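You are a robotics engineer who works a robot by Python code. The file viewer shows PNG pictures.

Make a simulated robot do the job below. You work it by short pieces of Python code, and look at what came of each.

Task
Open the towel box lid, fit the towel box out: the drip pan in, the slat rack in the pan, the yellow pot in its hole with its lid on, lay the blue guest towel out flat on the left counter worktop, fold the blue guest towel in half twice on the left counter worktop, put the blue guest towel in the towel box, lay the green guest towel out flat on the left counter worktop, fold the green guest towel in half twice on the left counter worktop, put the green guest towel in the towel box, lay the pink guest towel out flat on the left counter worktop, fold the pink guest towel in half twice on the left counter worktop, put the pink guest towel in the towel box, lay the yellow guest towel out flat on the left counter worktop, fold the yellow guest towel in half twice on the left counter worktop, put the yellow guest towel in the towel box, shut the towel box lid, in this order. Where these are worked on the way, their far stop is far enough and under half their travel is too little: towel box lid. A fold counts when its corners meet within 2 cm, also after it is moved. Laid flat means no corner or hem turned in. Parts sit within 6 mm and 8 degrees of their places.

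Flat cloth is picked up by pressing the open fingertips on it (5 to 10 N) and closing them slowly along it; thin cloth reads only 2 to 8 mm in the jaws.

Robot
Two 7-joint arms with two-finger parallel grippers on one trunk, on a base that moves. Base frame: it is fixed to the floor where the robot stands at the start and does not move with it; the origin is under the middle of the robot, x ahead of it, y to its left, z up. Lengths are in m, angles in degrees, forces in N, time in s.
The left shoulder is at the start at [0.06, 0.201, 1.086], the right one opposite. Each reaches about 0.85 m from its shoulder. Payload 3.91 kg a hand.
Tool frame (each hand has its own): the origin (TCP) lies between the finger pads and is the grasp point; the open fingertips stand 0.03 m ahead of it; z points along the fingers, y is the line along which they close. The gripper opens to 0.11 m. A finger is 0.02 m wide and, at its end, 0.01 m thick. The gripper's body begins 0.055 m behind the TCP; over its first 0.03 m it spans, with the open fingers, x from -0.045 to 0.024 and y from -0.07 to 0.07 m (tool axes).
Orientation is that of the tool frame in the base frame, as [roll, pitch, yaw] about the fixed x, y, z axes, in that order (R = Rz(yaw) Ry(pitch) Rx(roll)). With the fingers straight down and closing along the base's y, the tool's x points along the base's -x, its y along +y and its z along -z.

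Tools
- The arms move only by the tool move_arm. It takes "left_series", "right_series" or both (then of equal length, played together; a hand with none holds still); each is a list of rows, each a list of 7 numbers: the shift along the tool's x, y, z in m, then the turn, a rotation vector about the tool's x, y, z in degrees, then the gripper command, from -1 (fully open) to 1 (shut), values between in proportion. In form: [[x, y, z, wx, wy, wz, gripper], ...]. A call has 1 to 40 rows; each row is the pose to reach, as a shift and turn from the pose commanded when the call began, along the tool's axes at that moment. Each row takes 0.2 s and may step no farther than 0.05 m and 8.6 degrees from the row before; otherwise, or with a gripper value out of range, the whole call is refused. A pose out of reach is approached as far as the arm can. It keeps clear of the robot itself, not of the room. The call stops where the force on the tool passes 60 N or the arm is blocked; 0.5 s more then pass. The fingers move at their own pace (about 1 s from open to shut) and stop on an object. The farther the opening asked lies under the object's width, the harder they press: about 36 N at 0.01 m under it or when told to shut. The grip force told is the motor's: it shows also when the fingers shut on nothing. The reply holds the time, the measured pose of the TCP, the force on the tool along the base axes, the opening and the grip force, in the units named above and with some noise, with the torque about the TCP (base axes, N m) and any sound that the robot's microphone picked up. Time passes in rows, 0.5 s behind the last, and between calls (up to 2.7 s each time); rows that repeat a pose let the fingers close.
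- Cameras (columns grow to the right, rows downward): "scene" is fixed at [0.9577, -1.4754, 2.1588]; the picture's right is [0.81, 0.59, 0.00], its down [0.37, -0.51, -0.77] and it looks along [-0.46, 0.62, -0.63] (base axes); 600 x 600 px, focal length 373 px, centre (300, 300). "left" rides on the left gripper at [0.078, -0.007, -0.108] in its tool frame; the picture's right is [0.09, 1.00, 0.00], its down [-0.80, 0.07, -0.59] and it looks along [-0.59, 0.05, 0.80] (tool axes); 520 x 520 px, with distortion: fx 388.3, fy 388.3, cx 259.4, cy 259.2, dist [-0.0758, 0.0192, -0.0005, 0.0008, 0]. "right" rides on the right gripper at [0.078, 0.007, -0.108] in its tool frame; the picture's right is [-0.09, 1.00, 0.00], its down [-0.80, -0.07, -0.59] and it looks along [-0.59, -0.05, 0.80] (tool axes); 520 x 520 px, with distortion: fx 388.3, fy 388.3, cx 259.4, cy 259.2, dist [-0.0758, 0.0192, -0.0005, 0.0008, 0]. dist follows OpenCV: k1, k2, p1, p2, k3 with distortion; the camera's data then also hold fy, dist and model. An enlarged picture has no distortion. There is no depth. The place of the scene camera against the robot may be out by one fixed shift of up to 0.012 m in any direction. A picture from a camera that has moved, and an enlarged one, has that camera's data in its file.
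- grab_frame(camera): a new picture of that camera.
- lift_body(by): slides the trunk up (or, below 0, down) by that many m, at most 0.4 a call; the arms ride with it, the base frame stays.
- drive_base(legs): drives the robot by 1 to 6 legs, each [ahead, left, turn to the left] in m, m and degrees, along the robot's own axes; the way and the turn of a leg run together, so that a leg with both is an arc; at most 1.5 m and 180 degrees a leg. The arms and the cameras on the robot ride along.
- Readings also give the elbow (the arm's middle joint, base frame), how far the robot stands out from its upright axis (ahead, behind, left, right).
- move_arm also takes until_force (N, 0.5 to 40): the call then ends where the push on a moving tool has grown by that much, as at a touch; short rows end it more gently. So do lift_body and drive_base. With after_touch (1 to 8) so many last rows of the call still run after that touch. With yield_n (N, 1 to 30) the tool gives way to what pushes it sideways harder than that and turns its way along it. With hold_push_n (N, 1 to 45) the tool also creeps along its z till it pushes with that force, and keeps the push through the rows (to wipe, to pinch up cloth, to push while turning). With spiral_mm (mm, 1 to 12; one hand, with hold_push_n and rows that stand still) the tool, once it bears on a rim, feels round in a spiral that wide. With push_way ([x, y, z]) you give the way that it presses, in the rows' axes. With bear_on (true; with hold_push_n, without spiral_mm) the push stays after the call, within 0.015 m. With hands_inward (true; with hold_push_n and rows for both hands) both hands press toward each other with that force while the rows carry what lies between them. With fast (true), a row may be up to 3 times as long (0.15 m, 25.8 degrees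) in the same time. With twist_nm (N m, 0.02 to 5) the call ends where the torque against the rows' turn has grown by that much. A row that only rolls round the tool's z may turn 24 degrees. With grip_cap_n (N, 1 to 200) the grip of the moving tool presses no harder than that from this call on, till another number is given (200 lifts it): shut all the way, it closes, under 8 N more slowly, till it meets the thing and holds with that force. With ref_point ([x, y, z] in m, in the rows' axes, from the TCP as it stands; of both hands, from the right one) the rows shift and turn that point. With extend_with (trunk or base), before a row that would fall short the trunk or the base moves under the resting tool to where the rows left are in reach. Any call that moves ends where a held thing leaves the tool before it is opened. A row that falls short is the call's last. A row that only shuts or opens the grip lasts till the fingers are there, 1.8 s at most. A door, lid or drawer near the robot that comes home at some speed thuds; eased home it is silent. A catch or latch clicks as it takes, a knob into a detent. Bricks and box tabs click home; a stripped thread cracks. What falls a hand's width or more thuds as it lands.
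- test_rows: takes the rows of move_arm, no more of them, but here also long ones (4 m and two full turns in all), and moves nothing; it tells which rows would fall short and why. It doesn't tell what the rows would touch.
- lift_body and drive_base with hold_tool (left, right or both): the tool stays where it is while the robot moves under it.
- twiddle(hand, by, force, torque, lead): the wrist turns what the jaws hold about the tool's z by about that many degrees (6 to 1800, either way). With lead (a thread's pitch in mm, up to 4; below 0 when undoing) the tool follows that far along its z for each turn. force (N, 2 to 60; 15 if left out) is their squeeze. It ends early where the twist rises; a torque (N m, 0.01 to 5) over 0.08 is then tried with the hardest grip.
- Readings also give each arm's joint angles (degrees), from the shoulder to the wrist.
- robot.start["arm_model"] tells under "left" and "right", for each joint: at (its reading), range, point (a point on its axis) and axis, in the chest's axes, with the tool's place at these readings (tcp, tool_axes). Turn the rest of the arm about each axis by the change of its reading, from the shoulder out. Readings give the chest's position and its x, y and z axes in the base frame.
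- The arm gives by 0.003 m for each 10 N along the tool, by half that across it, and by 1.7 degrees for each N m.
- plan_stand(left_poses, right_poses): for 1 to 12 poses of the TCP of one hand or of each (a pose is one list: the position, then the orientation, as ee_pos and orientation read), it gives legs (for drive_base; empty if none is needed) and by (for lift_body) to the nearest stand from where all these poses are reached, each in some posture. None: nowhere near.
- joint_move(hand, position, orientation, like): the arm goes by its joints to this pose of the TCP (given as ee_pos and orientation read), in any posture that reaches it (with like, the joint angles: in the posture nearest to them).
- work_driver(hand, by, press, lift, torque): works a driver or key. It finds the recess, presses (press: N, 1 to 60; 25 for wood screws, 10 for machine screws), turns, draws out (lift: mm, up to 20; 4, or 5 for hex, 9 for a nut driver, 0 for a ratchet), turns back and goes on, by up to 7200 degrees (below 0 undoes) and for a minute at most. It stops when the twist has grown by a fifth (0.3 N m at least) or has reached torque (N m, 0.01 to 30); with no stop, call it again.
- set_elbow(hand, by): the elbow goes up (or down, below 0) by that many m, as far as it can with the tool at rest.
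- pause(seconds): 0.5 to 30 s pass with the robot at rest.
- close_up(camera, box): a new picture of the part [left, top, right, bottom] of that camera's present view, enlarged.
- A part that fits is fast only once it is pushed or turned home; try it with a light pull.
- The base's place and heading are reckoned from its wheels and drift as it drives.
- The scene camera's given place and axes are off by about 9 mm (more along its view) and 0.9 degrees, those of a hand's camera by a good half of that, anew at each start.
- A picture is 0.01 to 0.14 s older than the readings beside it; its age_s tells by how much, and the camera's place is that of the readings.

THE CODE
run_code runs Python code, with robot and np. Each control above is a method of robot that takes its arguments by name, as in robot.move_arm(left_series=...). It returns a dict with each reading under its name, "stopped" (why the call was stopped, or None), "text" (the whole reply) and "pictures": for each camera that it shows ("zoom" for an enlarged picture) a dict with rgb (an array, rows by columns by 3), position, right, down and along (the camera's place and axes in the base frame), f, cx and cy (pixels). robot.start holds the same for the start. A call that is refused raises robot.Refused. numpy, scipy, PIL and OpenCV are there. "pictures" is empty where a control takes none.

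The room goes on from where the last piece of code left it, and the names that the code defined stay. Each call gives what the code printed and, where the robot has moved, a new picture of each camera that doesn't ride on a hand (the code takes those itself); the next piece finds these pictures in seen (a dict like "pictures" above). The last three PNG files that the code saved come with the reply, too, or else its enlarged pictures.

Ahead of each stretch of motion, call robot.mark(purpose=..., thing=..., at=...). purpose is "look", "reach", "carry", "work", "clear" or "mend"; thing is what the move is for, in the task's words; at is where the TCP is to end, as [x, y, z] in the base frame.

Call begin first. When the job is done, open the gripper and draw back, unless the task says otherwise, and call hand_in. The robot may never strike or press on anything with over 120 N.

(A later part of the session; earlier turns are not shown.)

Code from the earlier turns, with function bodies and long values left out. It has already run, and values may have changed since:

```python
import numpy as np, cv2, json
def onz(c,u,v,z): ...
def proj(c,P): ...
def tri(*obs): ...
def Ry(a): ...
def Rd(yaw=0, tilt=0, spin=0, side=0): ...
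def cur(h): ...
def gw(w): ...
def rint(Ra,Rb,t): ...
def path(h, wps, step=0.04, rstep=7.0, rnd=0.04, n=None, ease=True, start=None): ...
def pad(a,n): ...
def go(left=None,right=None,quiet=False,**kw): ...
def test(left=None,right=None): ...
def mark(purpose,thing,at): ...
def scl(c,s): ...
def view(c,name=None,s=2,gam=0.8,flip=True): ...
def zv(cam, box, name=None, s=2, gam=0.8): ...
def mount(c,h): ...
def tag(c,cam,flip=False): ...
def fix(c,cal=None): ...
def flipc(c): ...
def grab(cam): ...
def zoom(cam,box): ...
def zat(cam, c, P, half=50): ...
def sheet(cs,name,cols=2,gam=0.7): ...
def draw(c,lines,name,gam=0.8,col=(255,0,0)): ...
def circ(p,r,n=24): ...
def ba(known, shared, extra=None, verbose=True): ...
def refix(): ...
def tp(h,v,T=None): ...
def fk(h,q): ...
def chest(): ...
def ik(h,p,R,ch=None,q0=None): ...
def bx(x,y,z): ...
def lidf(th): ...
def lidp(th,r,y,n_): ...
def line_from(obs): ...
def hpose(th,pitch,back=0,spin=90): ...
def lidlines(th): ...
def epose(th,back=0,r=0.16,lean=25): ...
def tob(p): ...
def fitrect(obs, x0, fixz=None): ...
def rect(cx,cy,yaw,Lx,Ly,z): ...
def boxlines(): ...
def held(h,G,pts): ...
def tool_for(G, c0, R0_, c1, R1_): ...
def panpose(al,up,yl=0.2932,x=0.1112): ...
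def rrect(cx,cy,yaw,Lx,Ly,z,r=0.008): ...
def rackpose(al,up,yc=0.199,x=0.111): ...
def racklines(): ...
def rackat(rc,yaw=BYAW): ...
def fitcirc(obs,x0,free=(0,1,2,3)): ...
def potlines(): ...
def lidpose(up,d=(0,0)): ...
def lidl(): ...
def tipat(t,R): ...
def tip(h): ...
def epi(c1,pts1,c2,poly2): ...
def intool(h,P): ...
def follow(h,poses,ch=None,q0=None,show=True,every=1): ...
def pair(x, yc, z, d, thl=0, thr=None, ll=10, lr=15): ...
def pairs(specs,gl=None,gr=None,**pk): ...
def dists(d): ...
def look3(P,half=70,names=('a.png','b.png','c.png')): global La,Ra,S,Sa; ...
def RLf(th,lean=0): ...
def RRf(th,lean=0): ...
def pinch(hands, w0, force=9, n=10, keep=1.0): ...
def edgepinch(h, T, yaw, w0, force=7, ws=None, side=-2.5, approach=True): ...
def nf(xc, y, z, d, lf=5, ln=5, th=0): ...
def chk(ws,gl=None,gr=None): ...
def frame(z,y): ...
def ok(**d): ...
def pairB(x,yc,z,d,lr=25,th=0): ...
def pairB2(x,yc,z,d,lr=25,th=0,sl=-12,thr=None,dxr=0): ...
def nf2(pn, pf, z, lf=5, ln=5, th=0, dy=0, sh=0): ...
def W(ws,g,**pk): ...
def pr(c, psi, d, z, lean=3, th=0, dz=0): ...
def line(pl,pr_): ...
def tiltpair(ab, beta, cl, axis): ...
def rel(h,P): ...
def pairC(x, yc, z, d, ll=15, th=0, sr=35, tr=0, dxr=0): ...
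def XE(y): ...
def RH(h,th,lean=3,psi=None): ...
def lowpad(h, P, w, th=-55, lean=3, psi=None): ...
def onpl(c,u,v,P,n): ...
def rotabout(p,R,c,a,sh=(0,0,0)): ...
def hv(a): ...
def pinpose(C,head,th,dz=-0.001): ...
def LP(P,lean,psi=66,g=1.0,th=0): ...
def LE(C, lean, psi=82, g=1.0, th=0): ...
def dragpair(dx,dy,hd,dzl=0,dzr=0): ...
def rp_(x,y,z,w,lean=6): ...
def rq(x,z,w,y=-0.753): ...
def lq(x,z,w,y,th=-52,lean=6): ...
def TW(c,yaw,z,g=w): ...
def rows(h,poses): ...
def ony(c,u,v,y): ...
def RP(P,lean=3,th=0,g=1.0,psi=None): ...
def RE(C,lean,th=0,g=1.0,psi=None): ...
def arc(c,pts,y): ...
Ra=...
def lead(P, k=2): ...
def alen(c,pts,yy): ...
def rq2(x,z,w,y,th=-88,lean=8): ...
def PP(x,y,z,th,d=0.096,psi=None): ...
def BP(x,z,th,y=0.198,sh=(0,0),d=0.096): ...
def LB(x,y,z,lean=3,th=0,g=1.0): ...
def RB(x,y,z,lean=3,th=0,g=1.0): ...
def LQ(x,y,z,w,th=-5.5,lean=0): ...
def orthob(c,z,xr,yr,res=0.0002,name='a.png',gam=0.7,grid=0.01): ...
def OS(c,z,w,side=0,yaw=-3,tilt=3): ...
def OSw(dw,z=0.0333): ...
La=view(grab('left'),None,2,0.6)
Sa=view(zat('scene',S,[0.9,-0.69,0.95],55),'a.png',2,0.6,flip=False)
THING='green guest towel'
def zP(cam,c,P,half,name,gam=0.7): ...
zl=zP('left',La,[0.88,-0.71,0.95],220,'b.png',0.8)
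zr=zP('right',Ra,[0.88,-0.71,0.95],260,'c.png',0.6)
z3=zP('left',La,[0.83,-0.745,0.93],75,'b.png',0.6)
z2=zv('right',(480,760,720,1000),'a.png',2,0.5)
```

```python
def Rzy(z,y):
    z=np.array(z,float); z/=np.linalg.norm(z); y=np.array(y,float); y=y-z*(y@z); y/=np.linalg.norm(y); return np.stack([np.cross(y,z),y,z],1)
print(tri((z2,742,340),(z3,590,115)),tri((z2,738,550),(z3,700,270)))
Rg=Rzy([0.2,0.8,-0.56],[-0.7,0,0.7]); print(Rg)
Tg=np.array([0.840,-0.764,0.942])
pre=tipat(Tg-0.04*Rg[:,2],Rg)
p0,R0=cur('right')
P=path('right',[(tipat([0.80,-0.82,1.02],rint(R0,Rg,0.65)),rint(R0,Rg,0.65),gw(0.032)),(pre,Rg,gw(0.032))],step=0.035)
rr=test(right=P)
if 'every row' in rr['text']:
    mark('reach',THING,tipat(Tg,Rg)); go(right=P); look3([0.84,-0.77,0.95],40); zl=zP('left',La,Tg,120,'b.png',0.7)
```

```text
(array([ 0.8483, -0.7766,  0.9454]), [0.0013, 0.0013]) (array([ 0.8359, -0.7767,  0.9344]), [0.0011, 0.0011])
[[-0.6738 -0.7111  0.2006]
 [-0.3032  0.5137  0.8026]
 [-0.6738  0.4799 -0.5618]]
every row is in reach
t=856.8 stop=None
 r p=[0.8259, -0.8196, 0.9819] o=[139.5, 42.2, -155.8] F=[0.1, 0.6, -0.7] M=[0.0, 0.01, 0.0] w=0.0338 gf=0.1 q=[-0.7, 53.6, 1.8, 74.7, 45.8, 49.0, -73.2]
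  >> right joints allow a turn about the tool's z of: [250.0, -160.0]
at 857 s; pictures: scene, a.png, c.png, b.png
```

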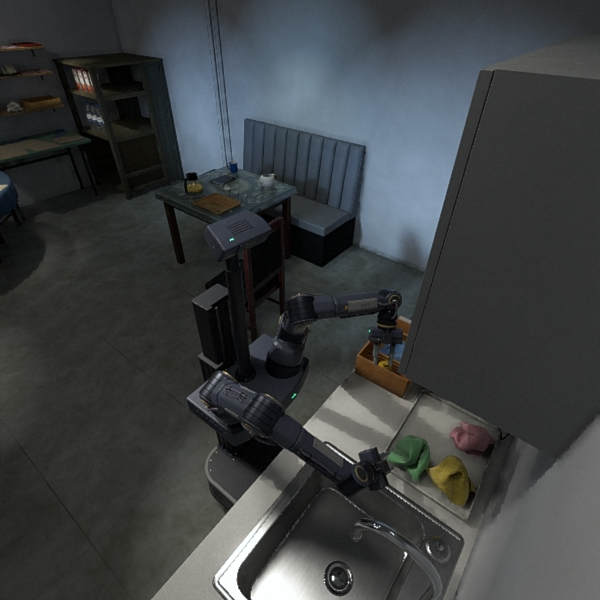

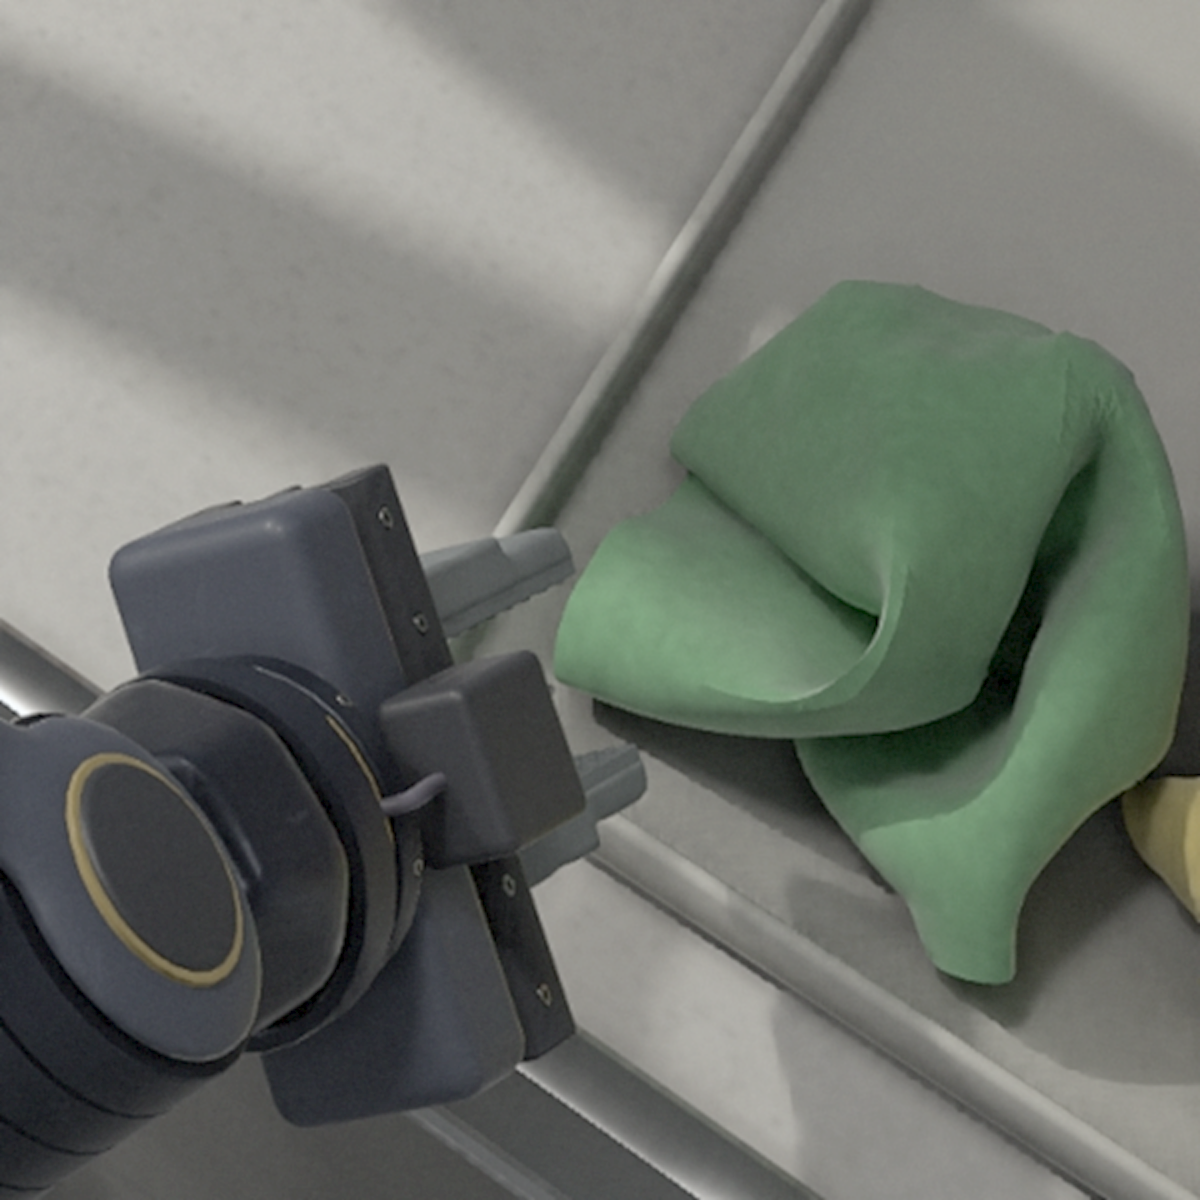

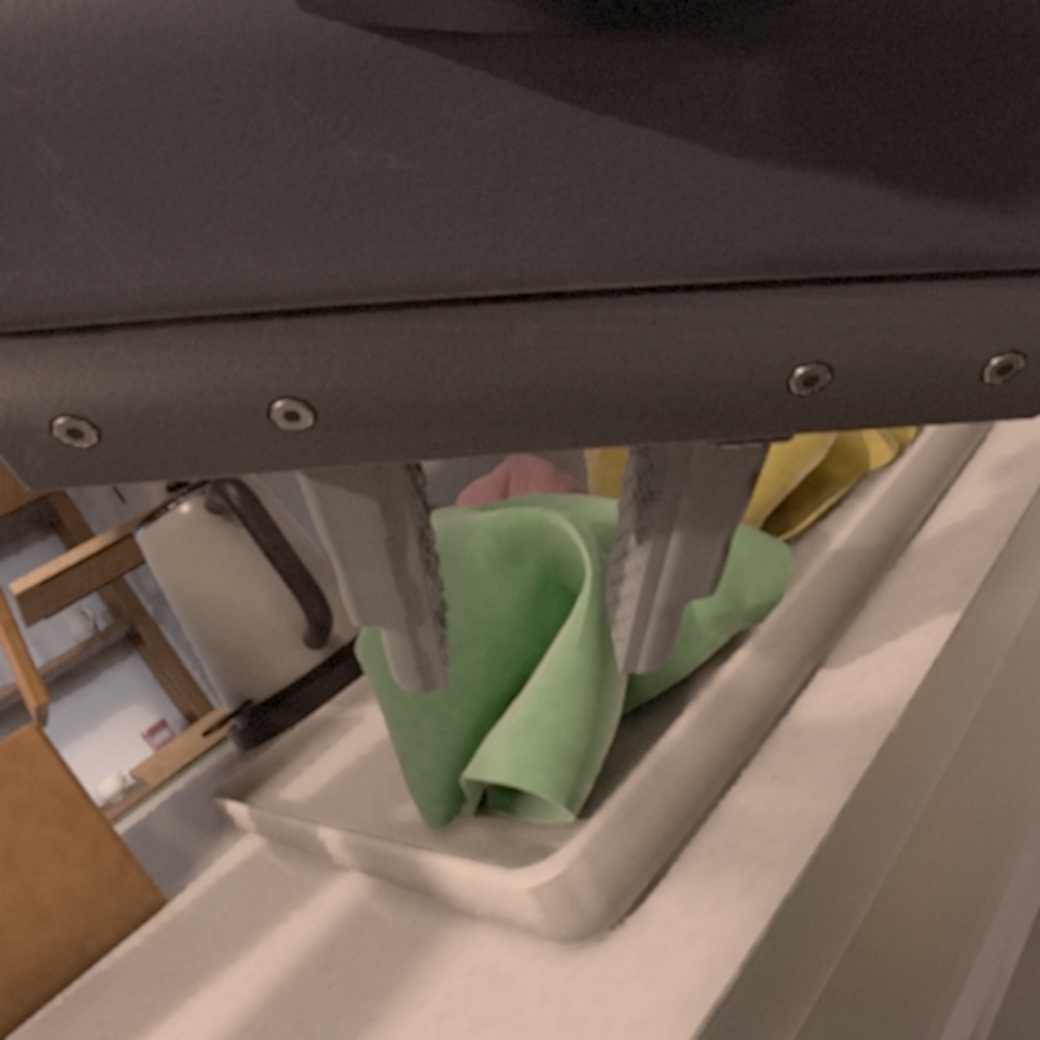

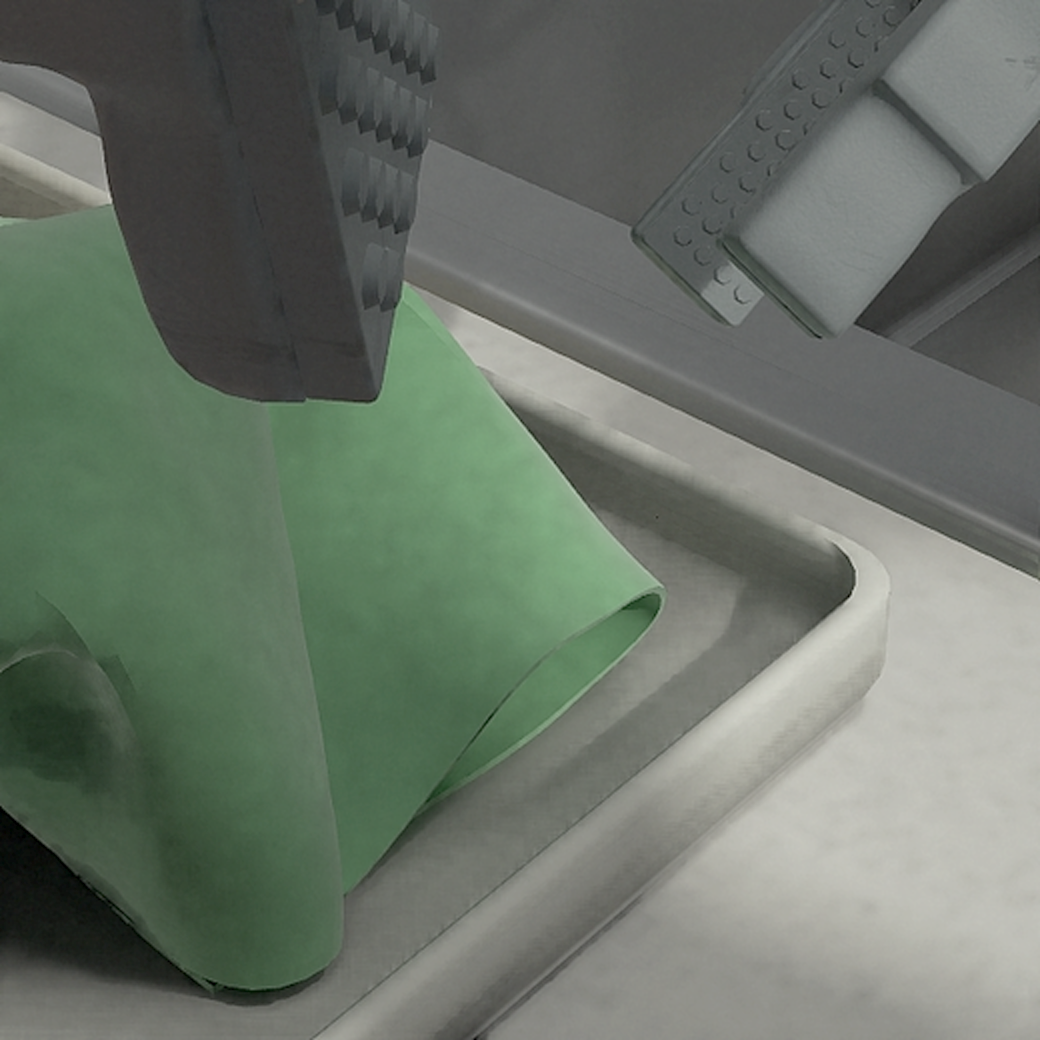

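```python
Tg=np.array([0.842,-0.763,0.940])
print([proj(Ra,Tg+s*0.017*Rg[:,1]).round() for s in (-1,0,1)], 'lowest', (Tg-0.027*Rg[:,1]+0.01*Rg[:,0]))
Rh=Ry(-15)@Rd(-80,-18); Th=np.array([0.68,-0.76,1.225])
pg=tipat(Tg,Rg)
P1=path('right',[(pg,Rg,gw(0.032))],step=0.025)+[(pg,Rg,1.0)]
Rm1=Rd(30,25); Rm2=Ry(-15)@Rd(-25,0)
P2=path('right',[(tipat([0.825,-0.775,1.03],rint(Rg,Rm1,0.5)),rint(Rg,Rm1,0.5),1.0),(tipat([0.79,-0.775,1.12],Rm1),Rm1,1.0),(tipat([0.73,-0.77,1.19],Rm2),Rm2,1.0),(tipat(Th,Rh),Rh,1.0)],start=(pg,Rg,1.0),step=0.04,rstep=8)
rr=test(right=P1+P2); print(len(P2))
if 'every row' in rr['text']:
    mark('reach',THING,pg); r=go(right=P1)
    if 0.001<r['right_width']<0.012:
        mark('carry',THING,P2[-1][0]); go(right=P2); look3([0.68,-0.74,1.08],70)
```

```text
[array([603., 710.]), array([537., 716.]), array([469., 722.])] lowest [ 0.8545 -0.7799  0.9203]
every row is in reach
21
t=858.7 stop=None
 r p=[0.8362, -0.7862, 0.957] o=[139.4, 42.1, -155.8] F=[0.3, 0.3, -1.0] M=[0.07, 0.01, 0.02] w=0.0025 gf=36.3 q=[-2.7, 59.0, 2.8, 71.3, 46.2, 45.9, -72.8]
  >> right joints allow a turn about the tool's z of: [250.0, -160.0]
t=863.4 stop=None
 r p=[0.6746, -0.7677, 1.253] o=[165.0, -14.9, 104.2] F=[0.4, 0.6, -0.6] M=[-0.09, 0.06, 0.03] w=0.0022 gf=36.2 q=[-72.4, 36.6, -63.9, 69.5, 28.2, 82.4, 89.1]
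  >> right joints allow a turn about the tool's z of: [90.0, -280.0]
at 865 s; pictures: scene, a.png, b.png, c.png
```

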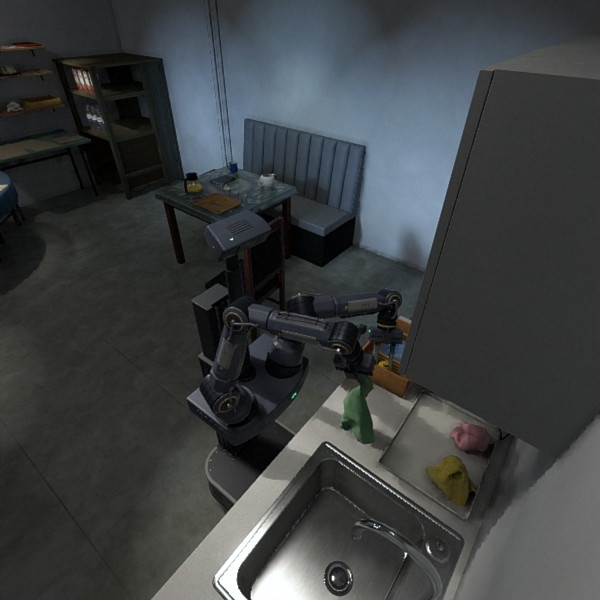

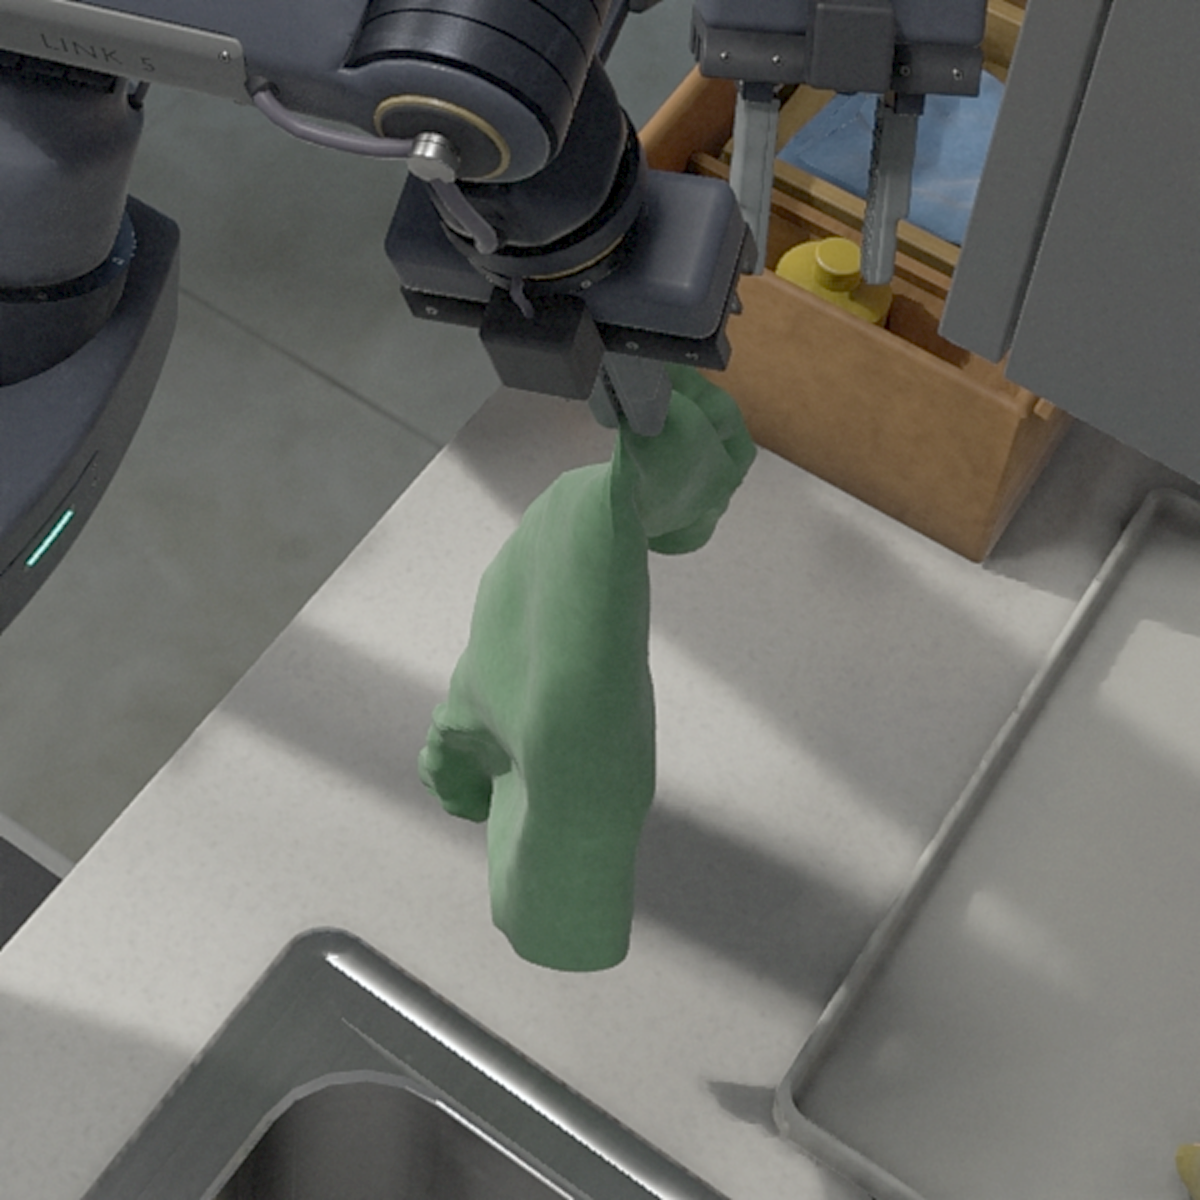

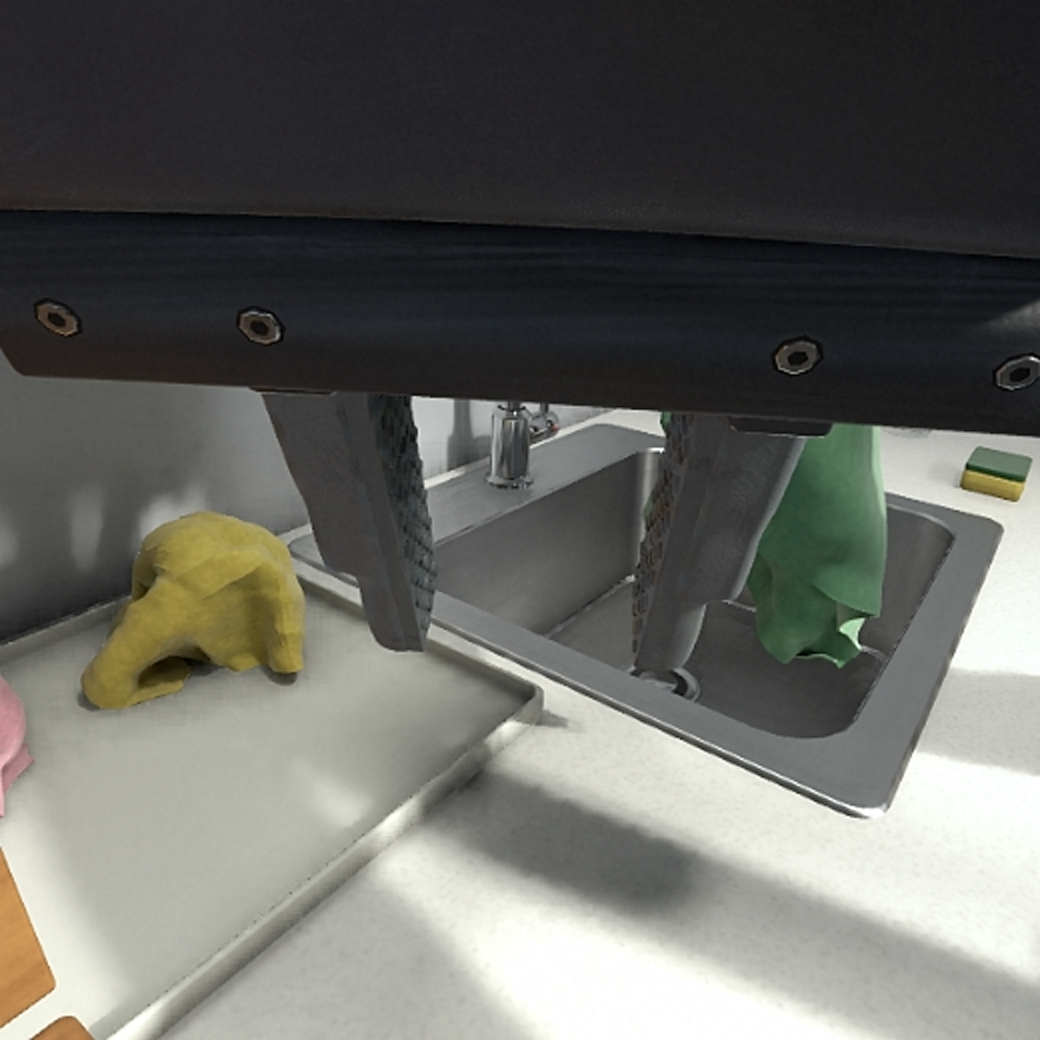

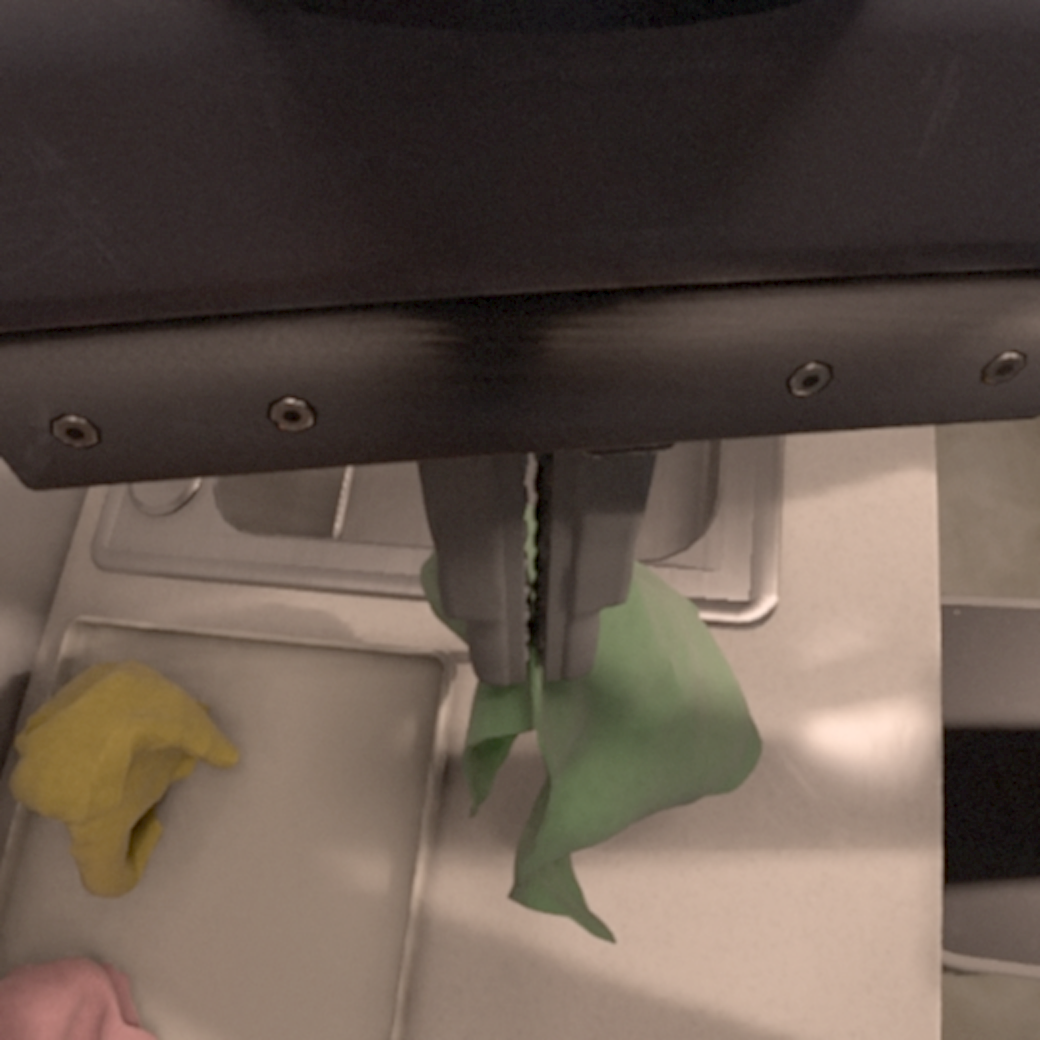

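```python
look3([0.68,-0.73,1.12],45)
zr=zv('right',(380,560,800,980),'c.png',2,0.6); zl=zv('left',(600,380,940,720),'b.png',2,0.7)
```

```text
at 867 s; pictures: a.png, c.png, b.png
```

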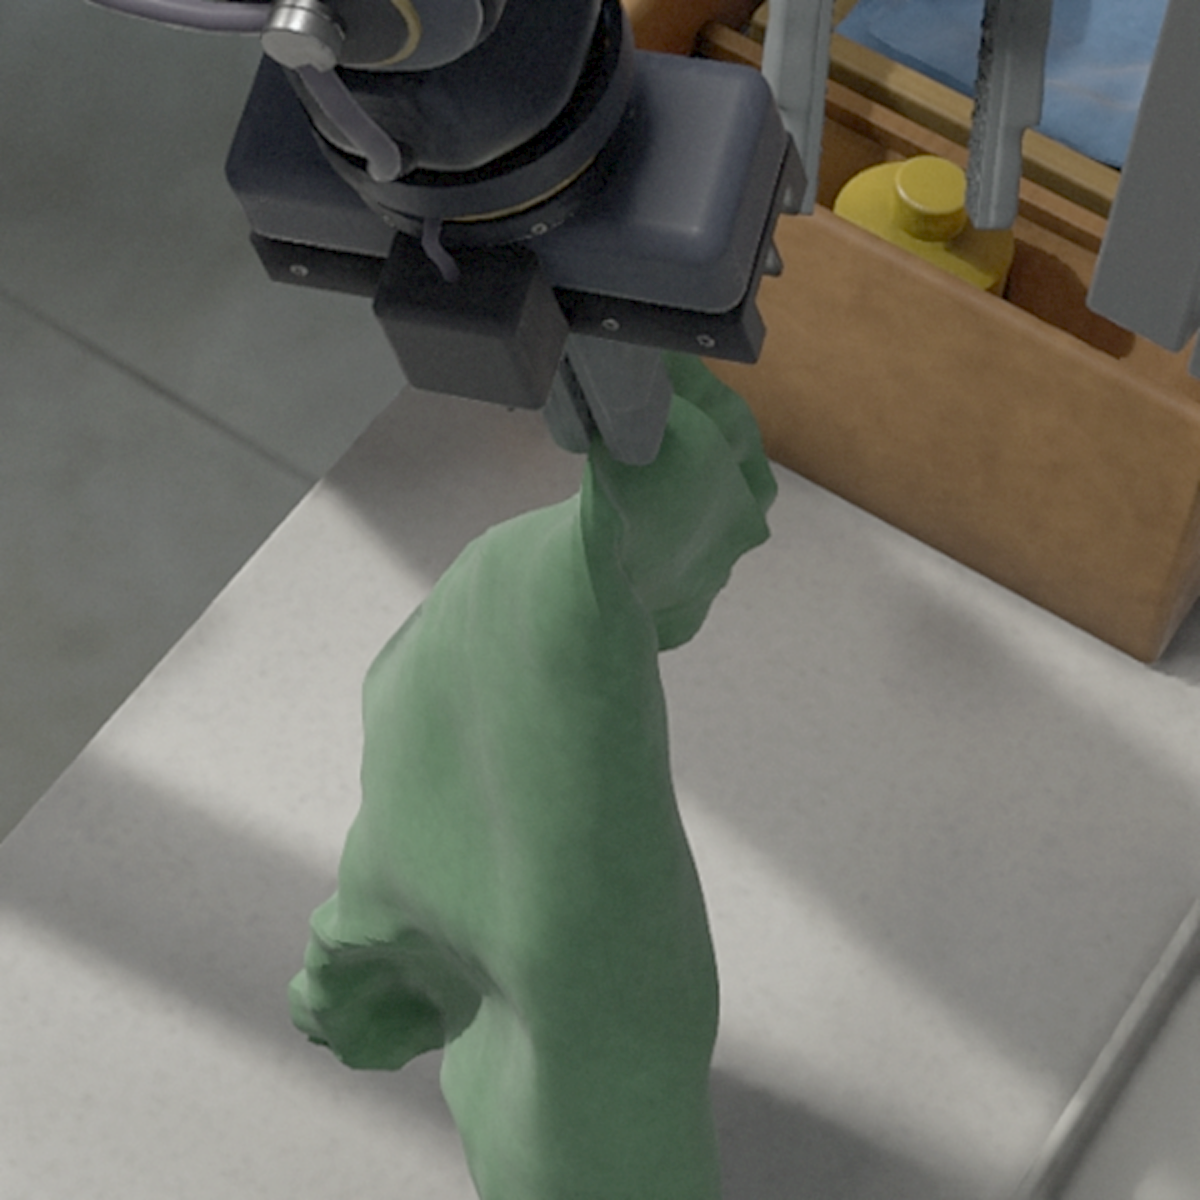

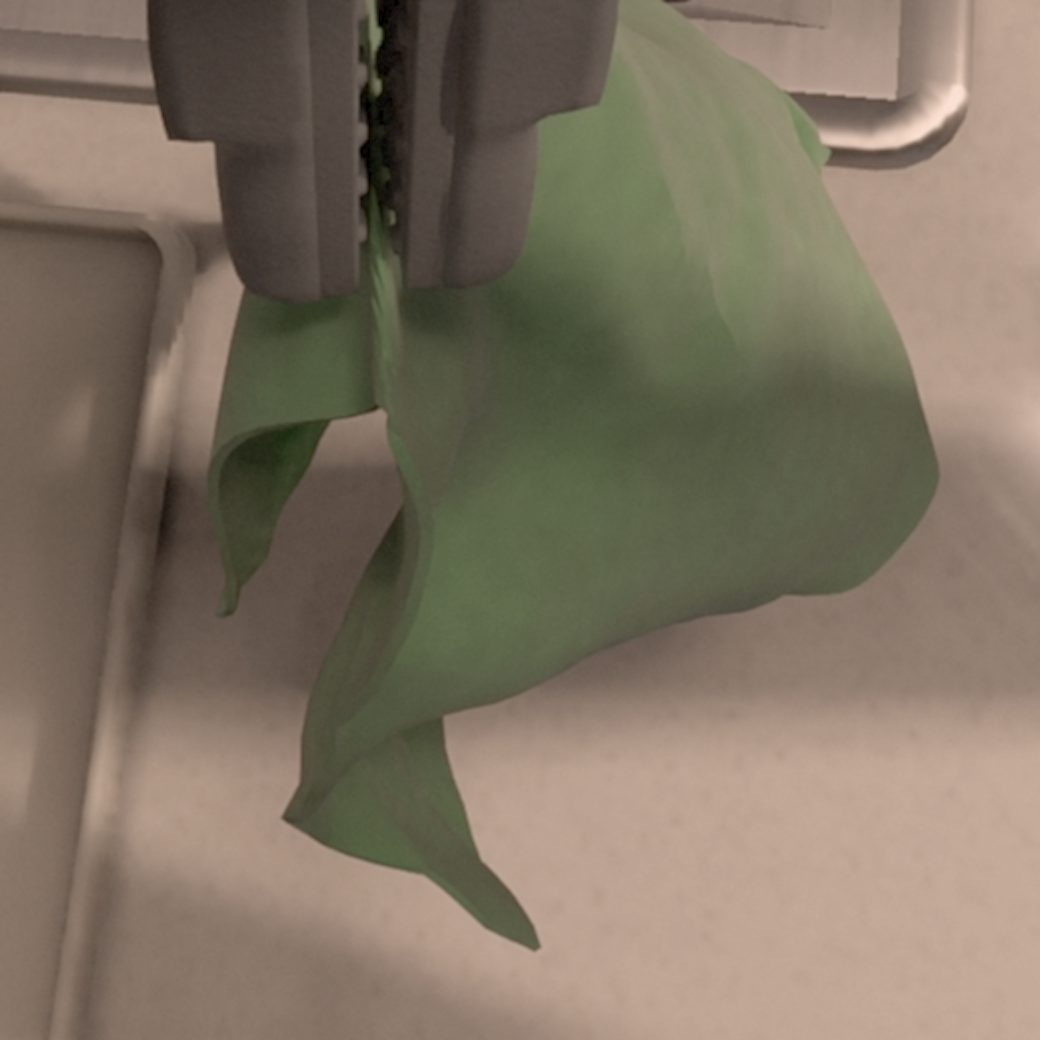

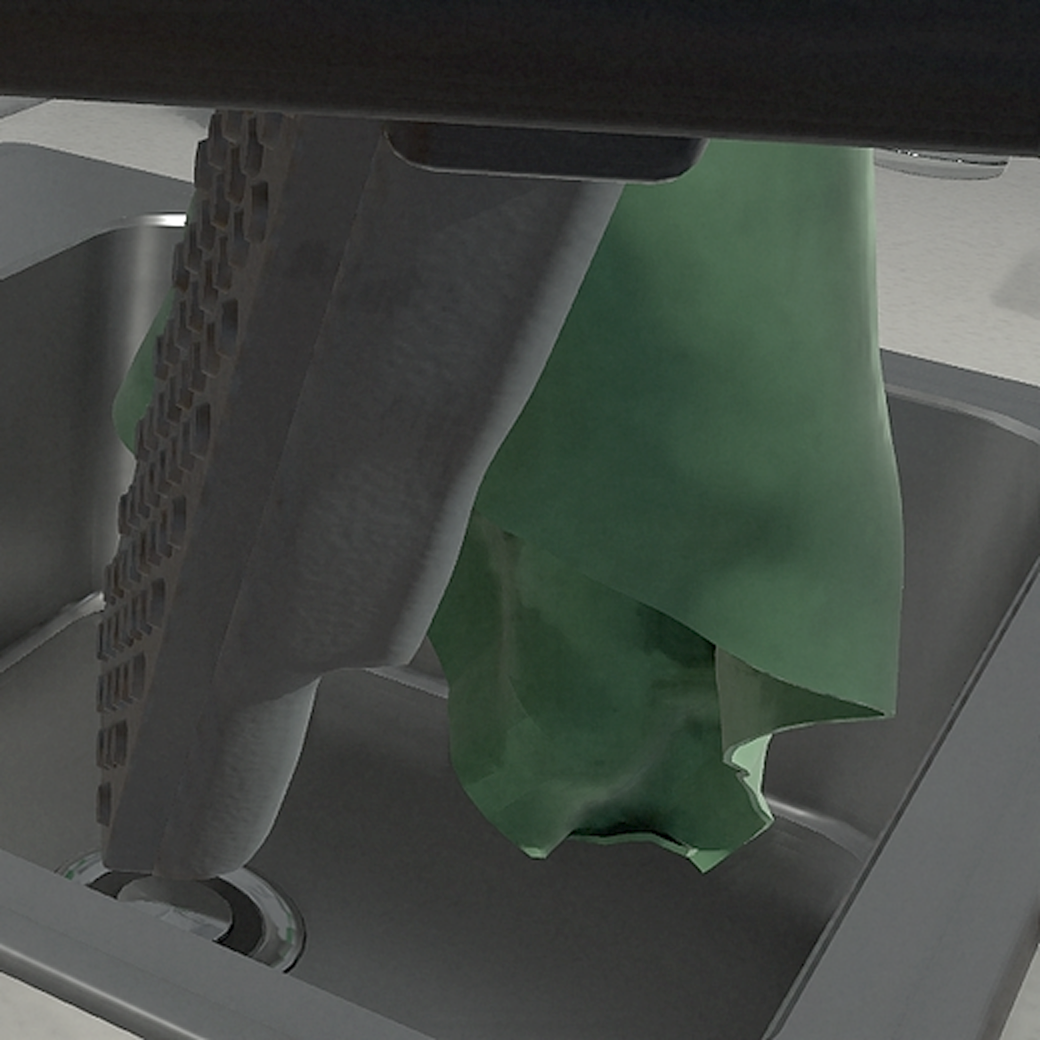

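```python
print(tip('right'))
for uv in [(538,948),(285,818),(228,612)]:
    print(uv,[onz(zr,*uv,z_).round(3) for z_ in (1.08,1.12,1.16,1.19)])
Rl=Rd(-85,58); Tl=np.array([0.65,-0.615,1.15])
P=path('left',[(tipat(Tl,Rl),Rl,gw(0.026))]); rr=test(left=P)
if 'every row' in rr['text']:
    mark('reach',THING,P[-1][0]); go(left=P); look3([0.68,-0.72,1.15],45); zr=zv('right',(380,600,820,1040),'c.png',2,0.6)
```

```text
[ 0.6803 -0.7586  1.225 ]
(538, 948) [array([ 0.68 , -0.676,  1.08 ]), array([ 0.675, -0.683,  1.12 ]), array([ 0.67, -0.69,  1.16]), array([ 0.666, -0.696,  1.19 ])]
(285, 818) [array([ 0.719, -0.689,  1.08 ]), array([ 0.709, -0.694,  1.12 ]), array([ 0.698, -0.699,  1.16 ]), array([ 0.691, -0.704,  1.19 ])]
(228, 612) [array([ 0.731, -0.717,  1.08 ]), array([ 0.719, -0.718,  1.12 ]), array([ 0.707, -0.72 ,  1.16 ]), array([ 0.698, -0.722,  1.19 ])]
every row is in reach
t=869.2 stop=None
 l p=[0.6478, -0.5887, 1.1656] o=[-179.8, 58.2, 95.1] F=[-0.6, 0.4, 0.3] M=[0.03, -0.06, 0.08] w=0.0266 gf=0.0 q=[-42.8, 28.4, -80.4, 97.8, -119.4, -99.9, 53.0]
  >> left joints allow a turn about the tool's z of: [230.0, -120.0]
at 869 s; pictures: scene, a.png, b.png, c.png
```

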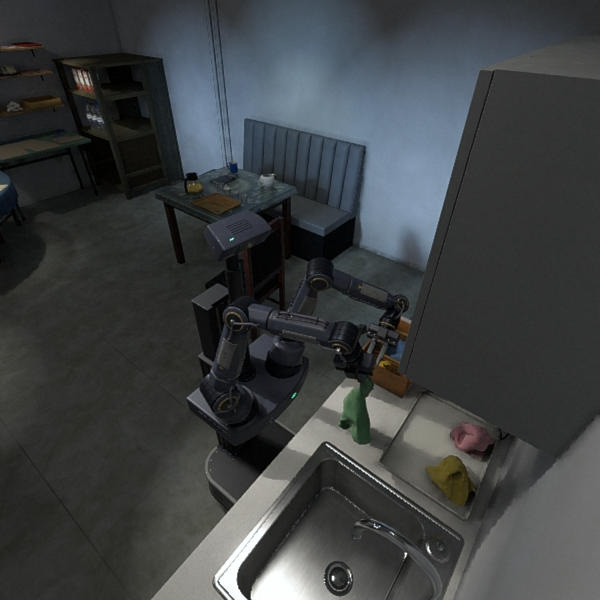

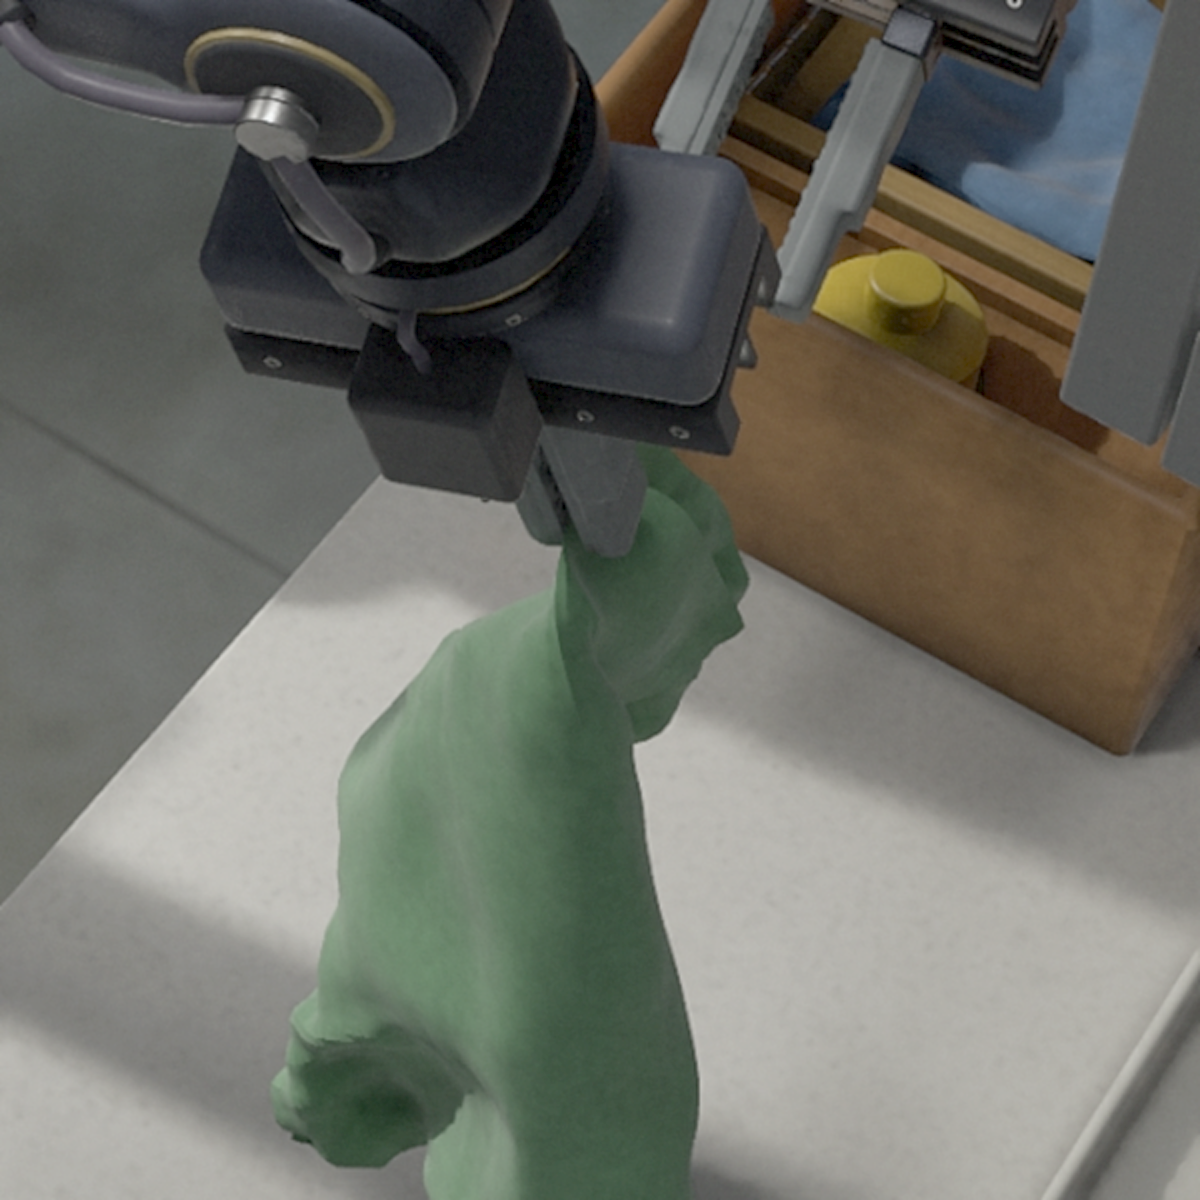

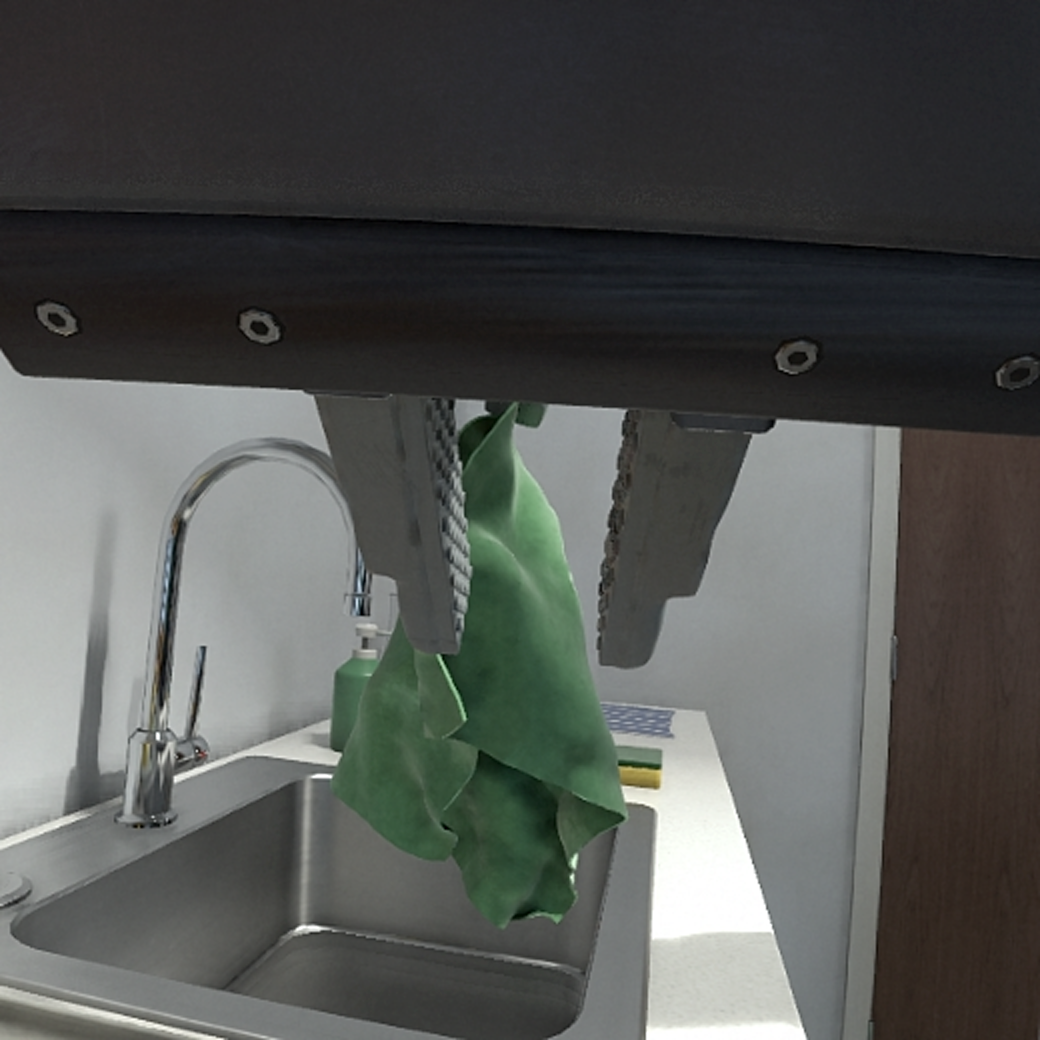

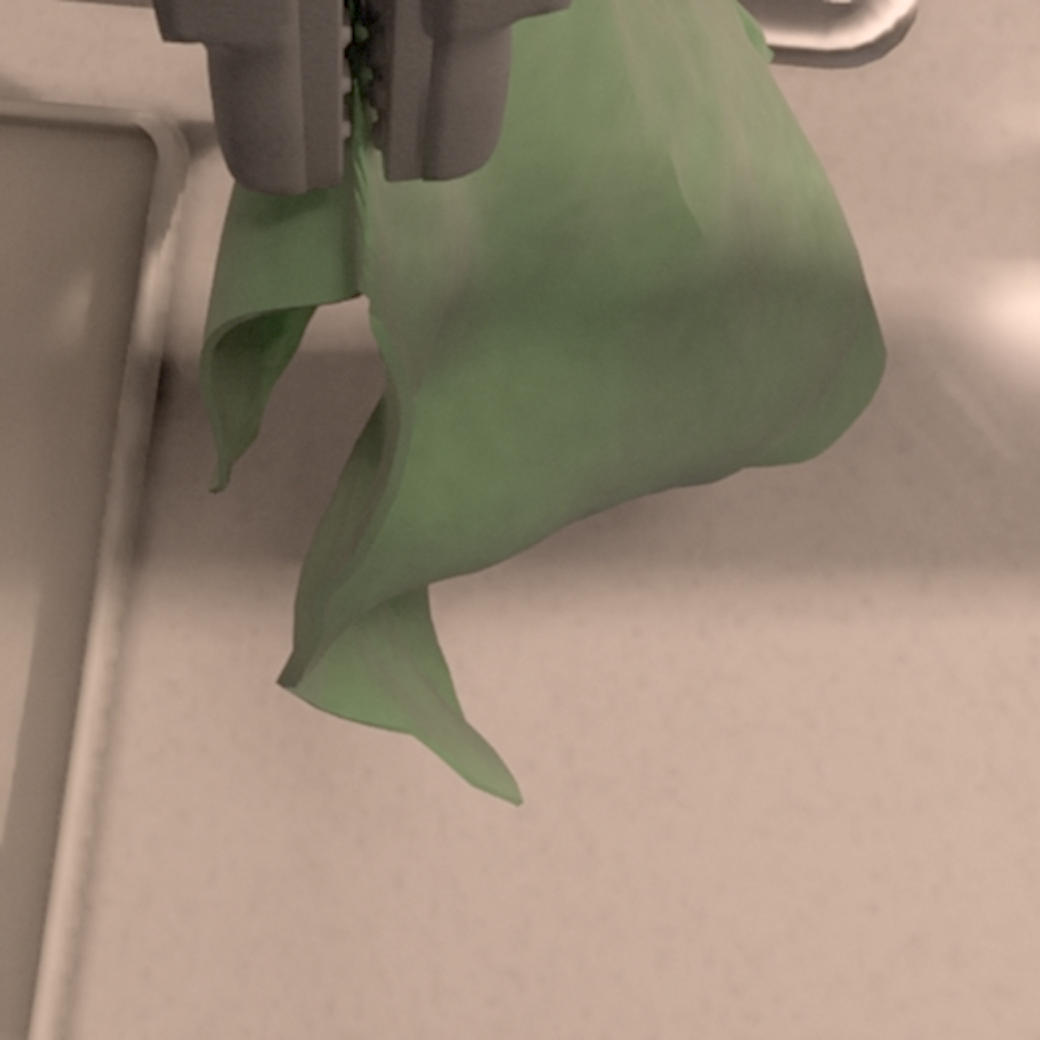

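```python
zl=zv('left',(340,560,580,800),'b.png',2,0.7); zl2=zv('left',(300,640,640,980),'a.png',2,0.6)
for uv in [(520,802),(412,733),(280,683)]:
    q=[onz(zr,*uv,z_) for z_ in np.arange(1.08,1.2,0.02)]; print(uv,[proj(zl,p_).round().tolist() for p_ in q])
```

```text
(520, 802) [[440.0, 1237.0], [512.0, 920.0], [582.0, 615.0], [649.0, 323.0], [713.0, 42.0], [774.0, -228.0]]
(412, 733) [[219.0, 1170.0], [307.0, 871.0], [392.0, 581.0], [474.0, 301.0], [553.0, 31.0], [630.0, -231.0]]
(280, 683) [[-60.0, 1113.0], [48.0, 826.0], [152.0, 548.0], [254.0, 278.0], [353.0, 16.0], [449.0, -239.0]]
at 869 s; pictures: b.png, a.png
```

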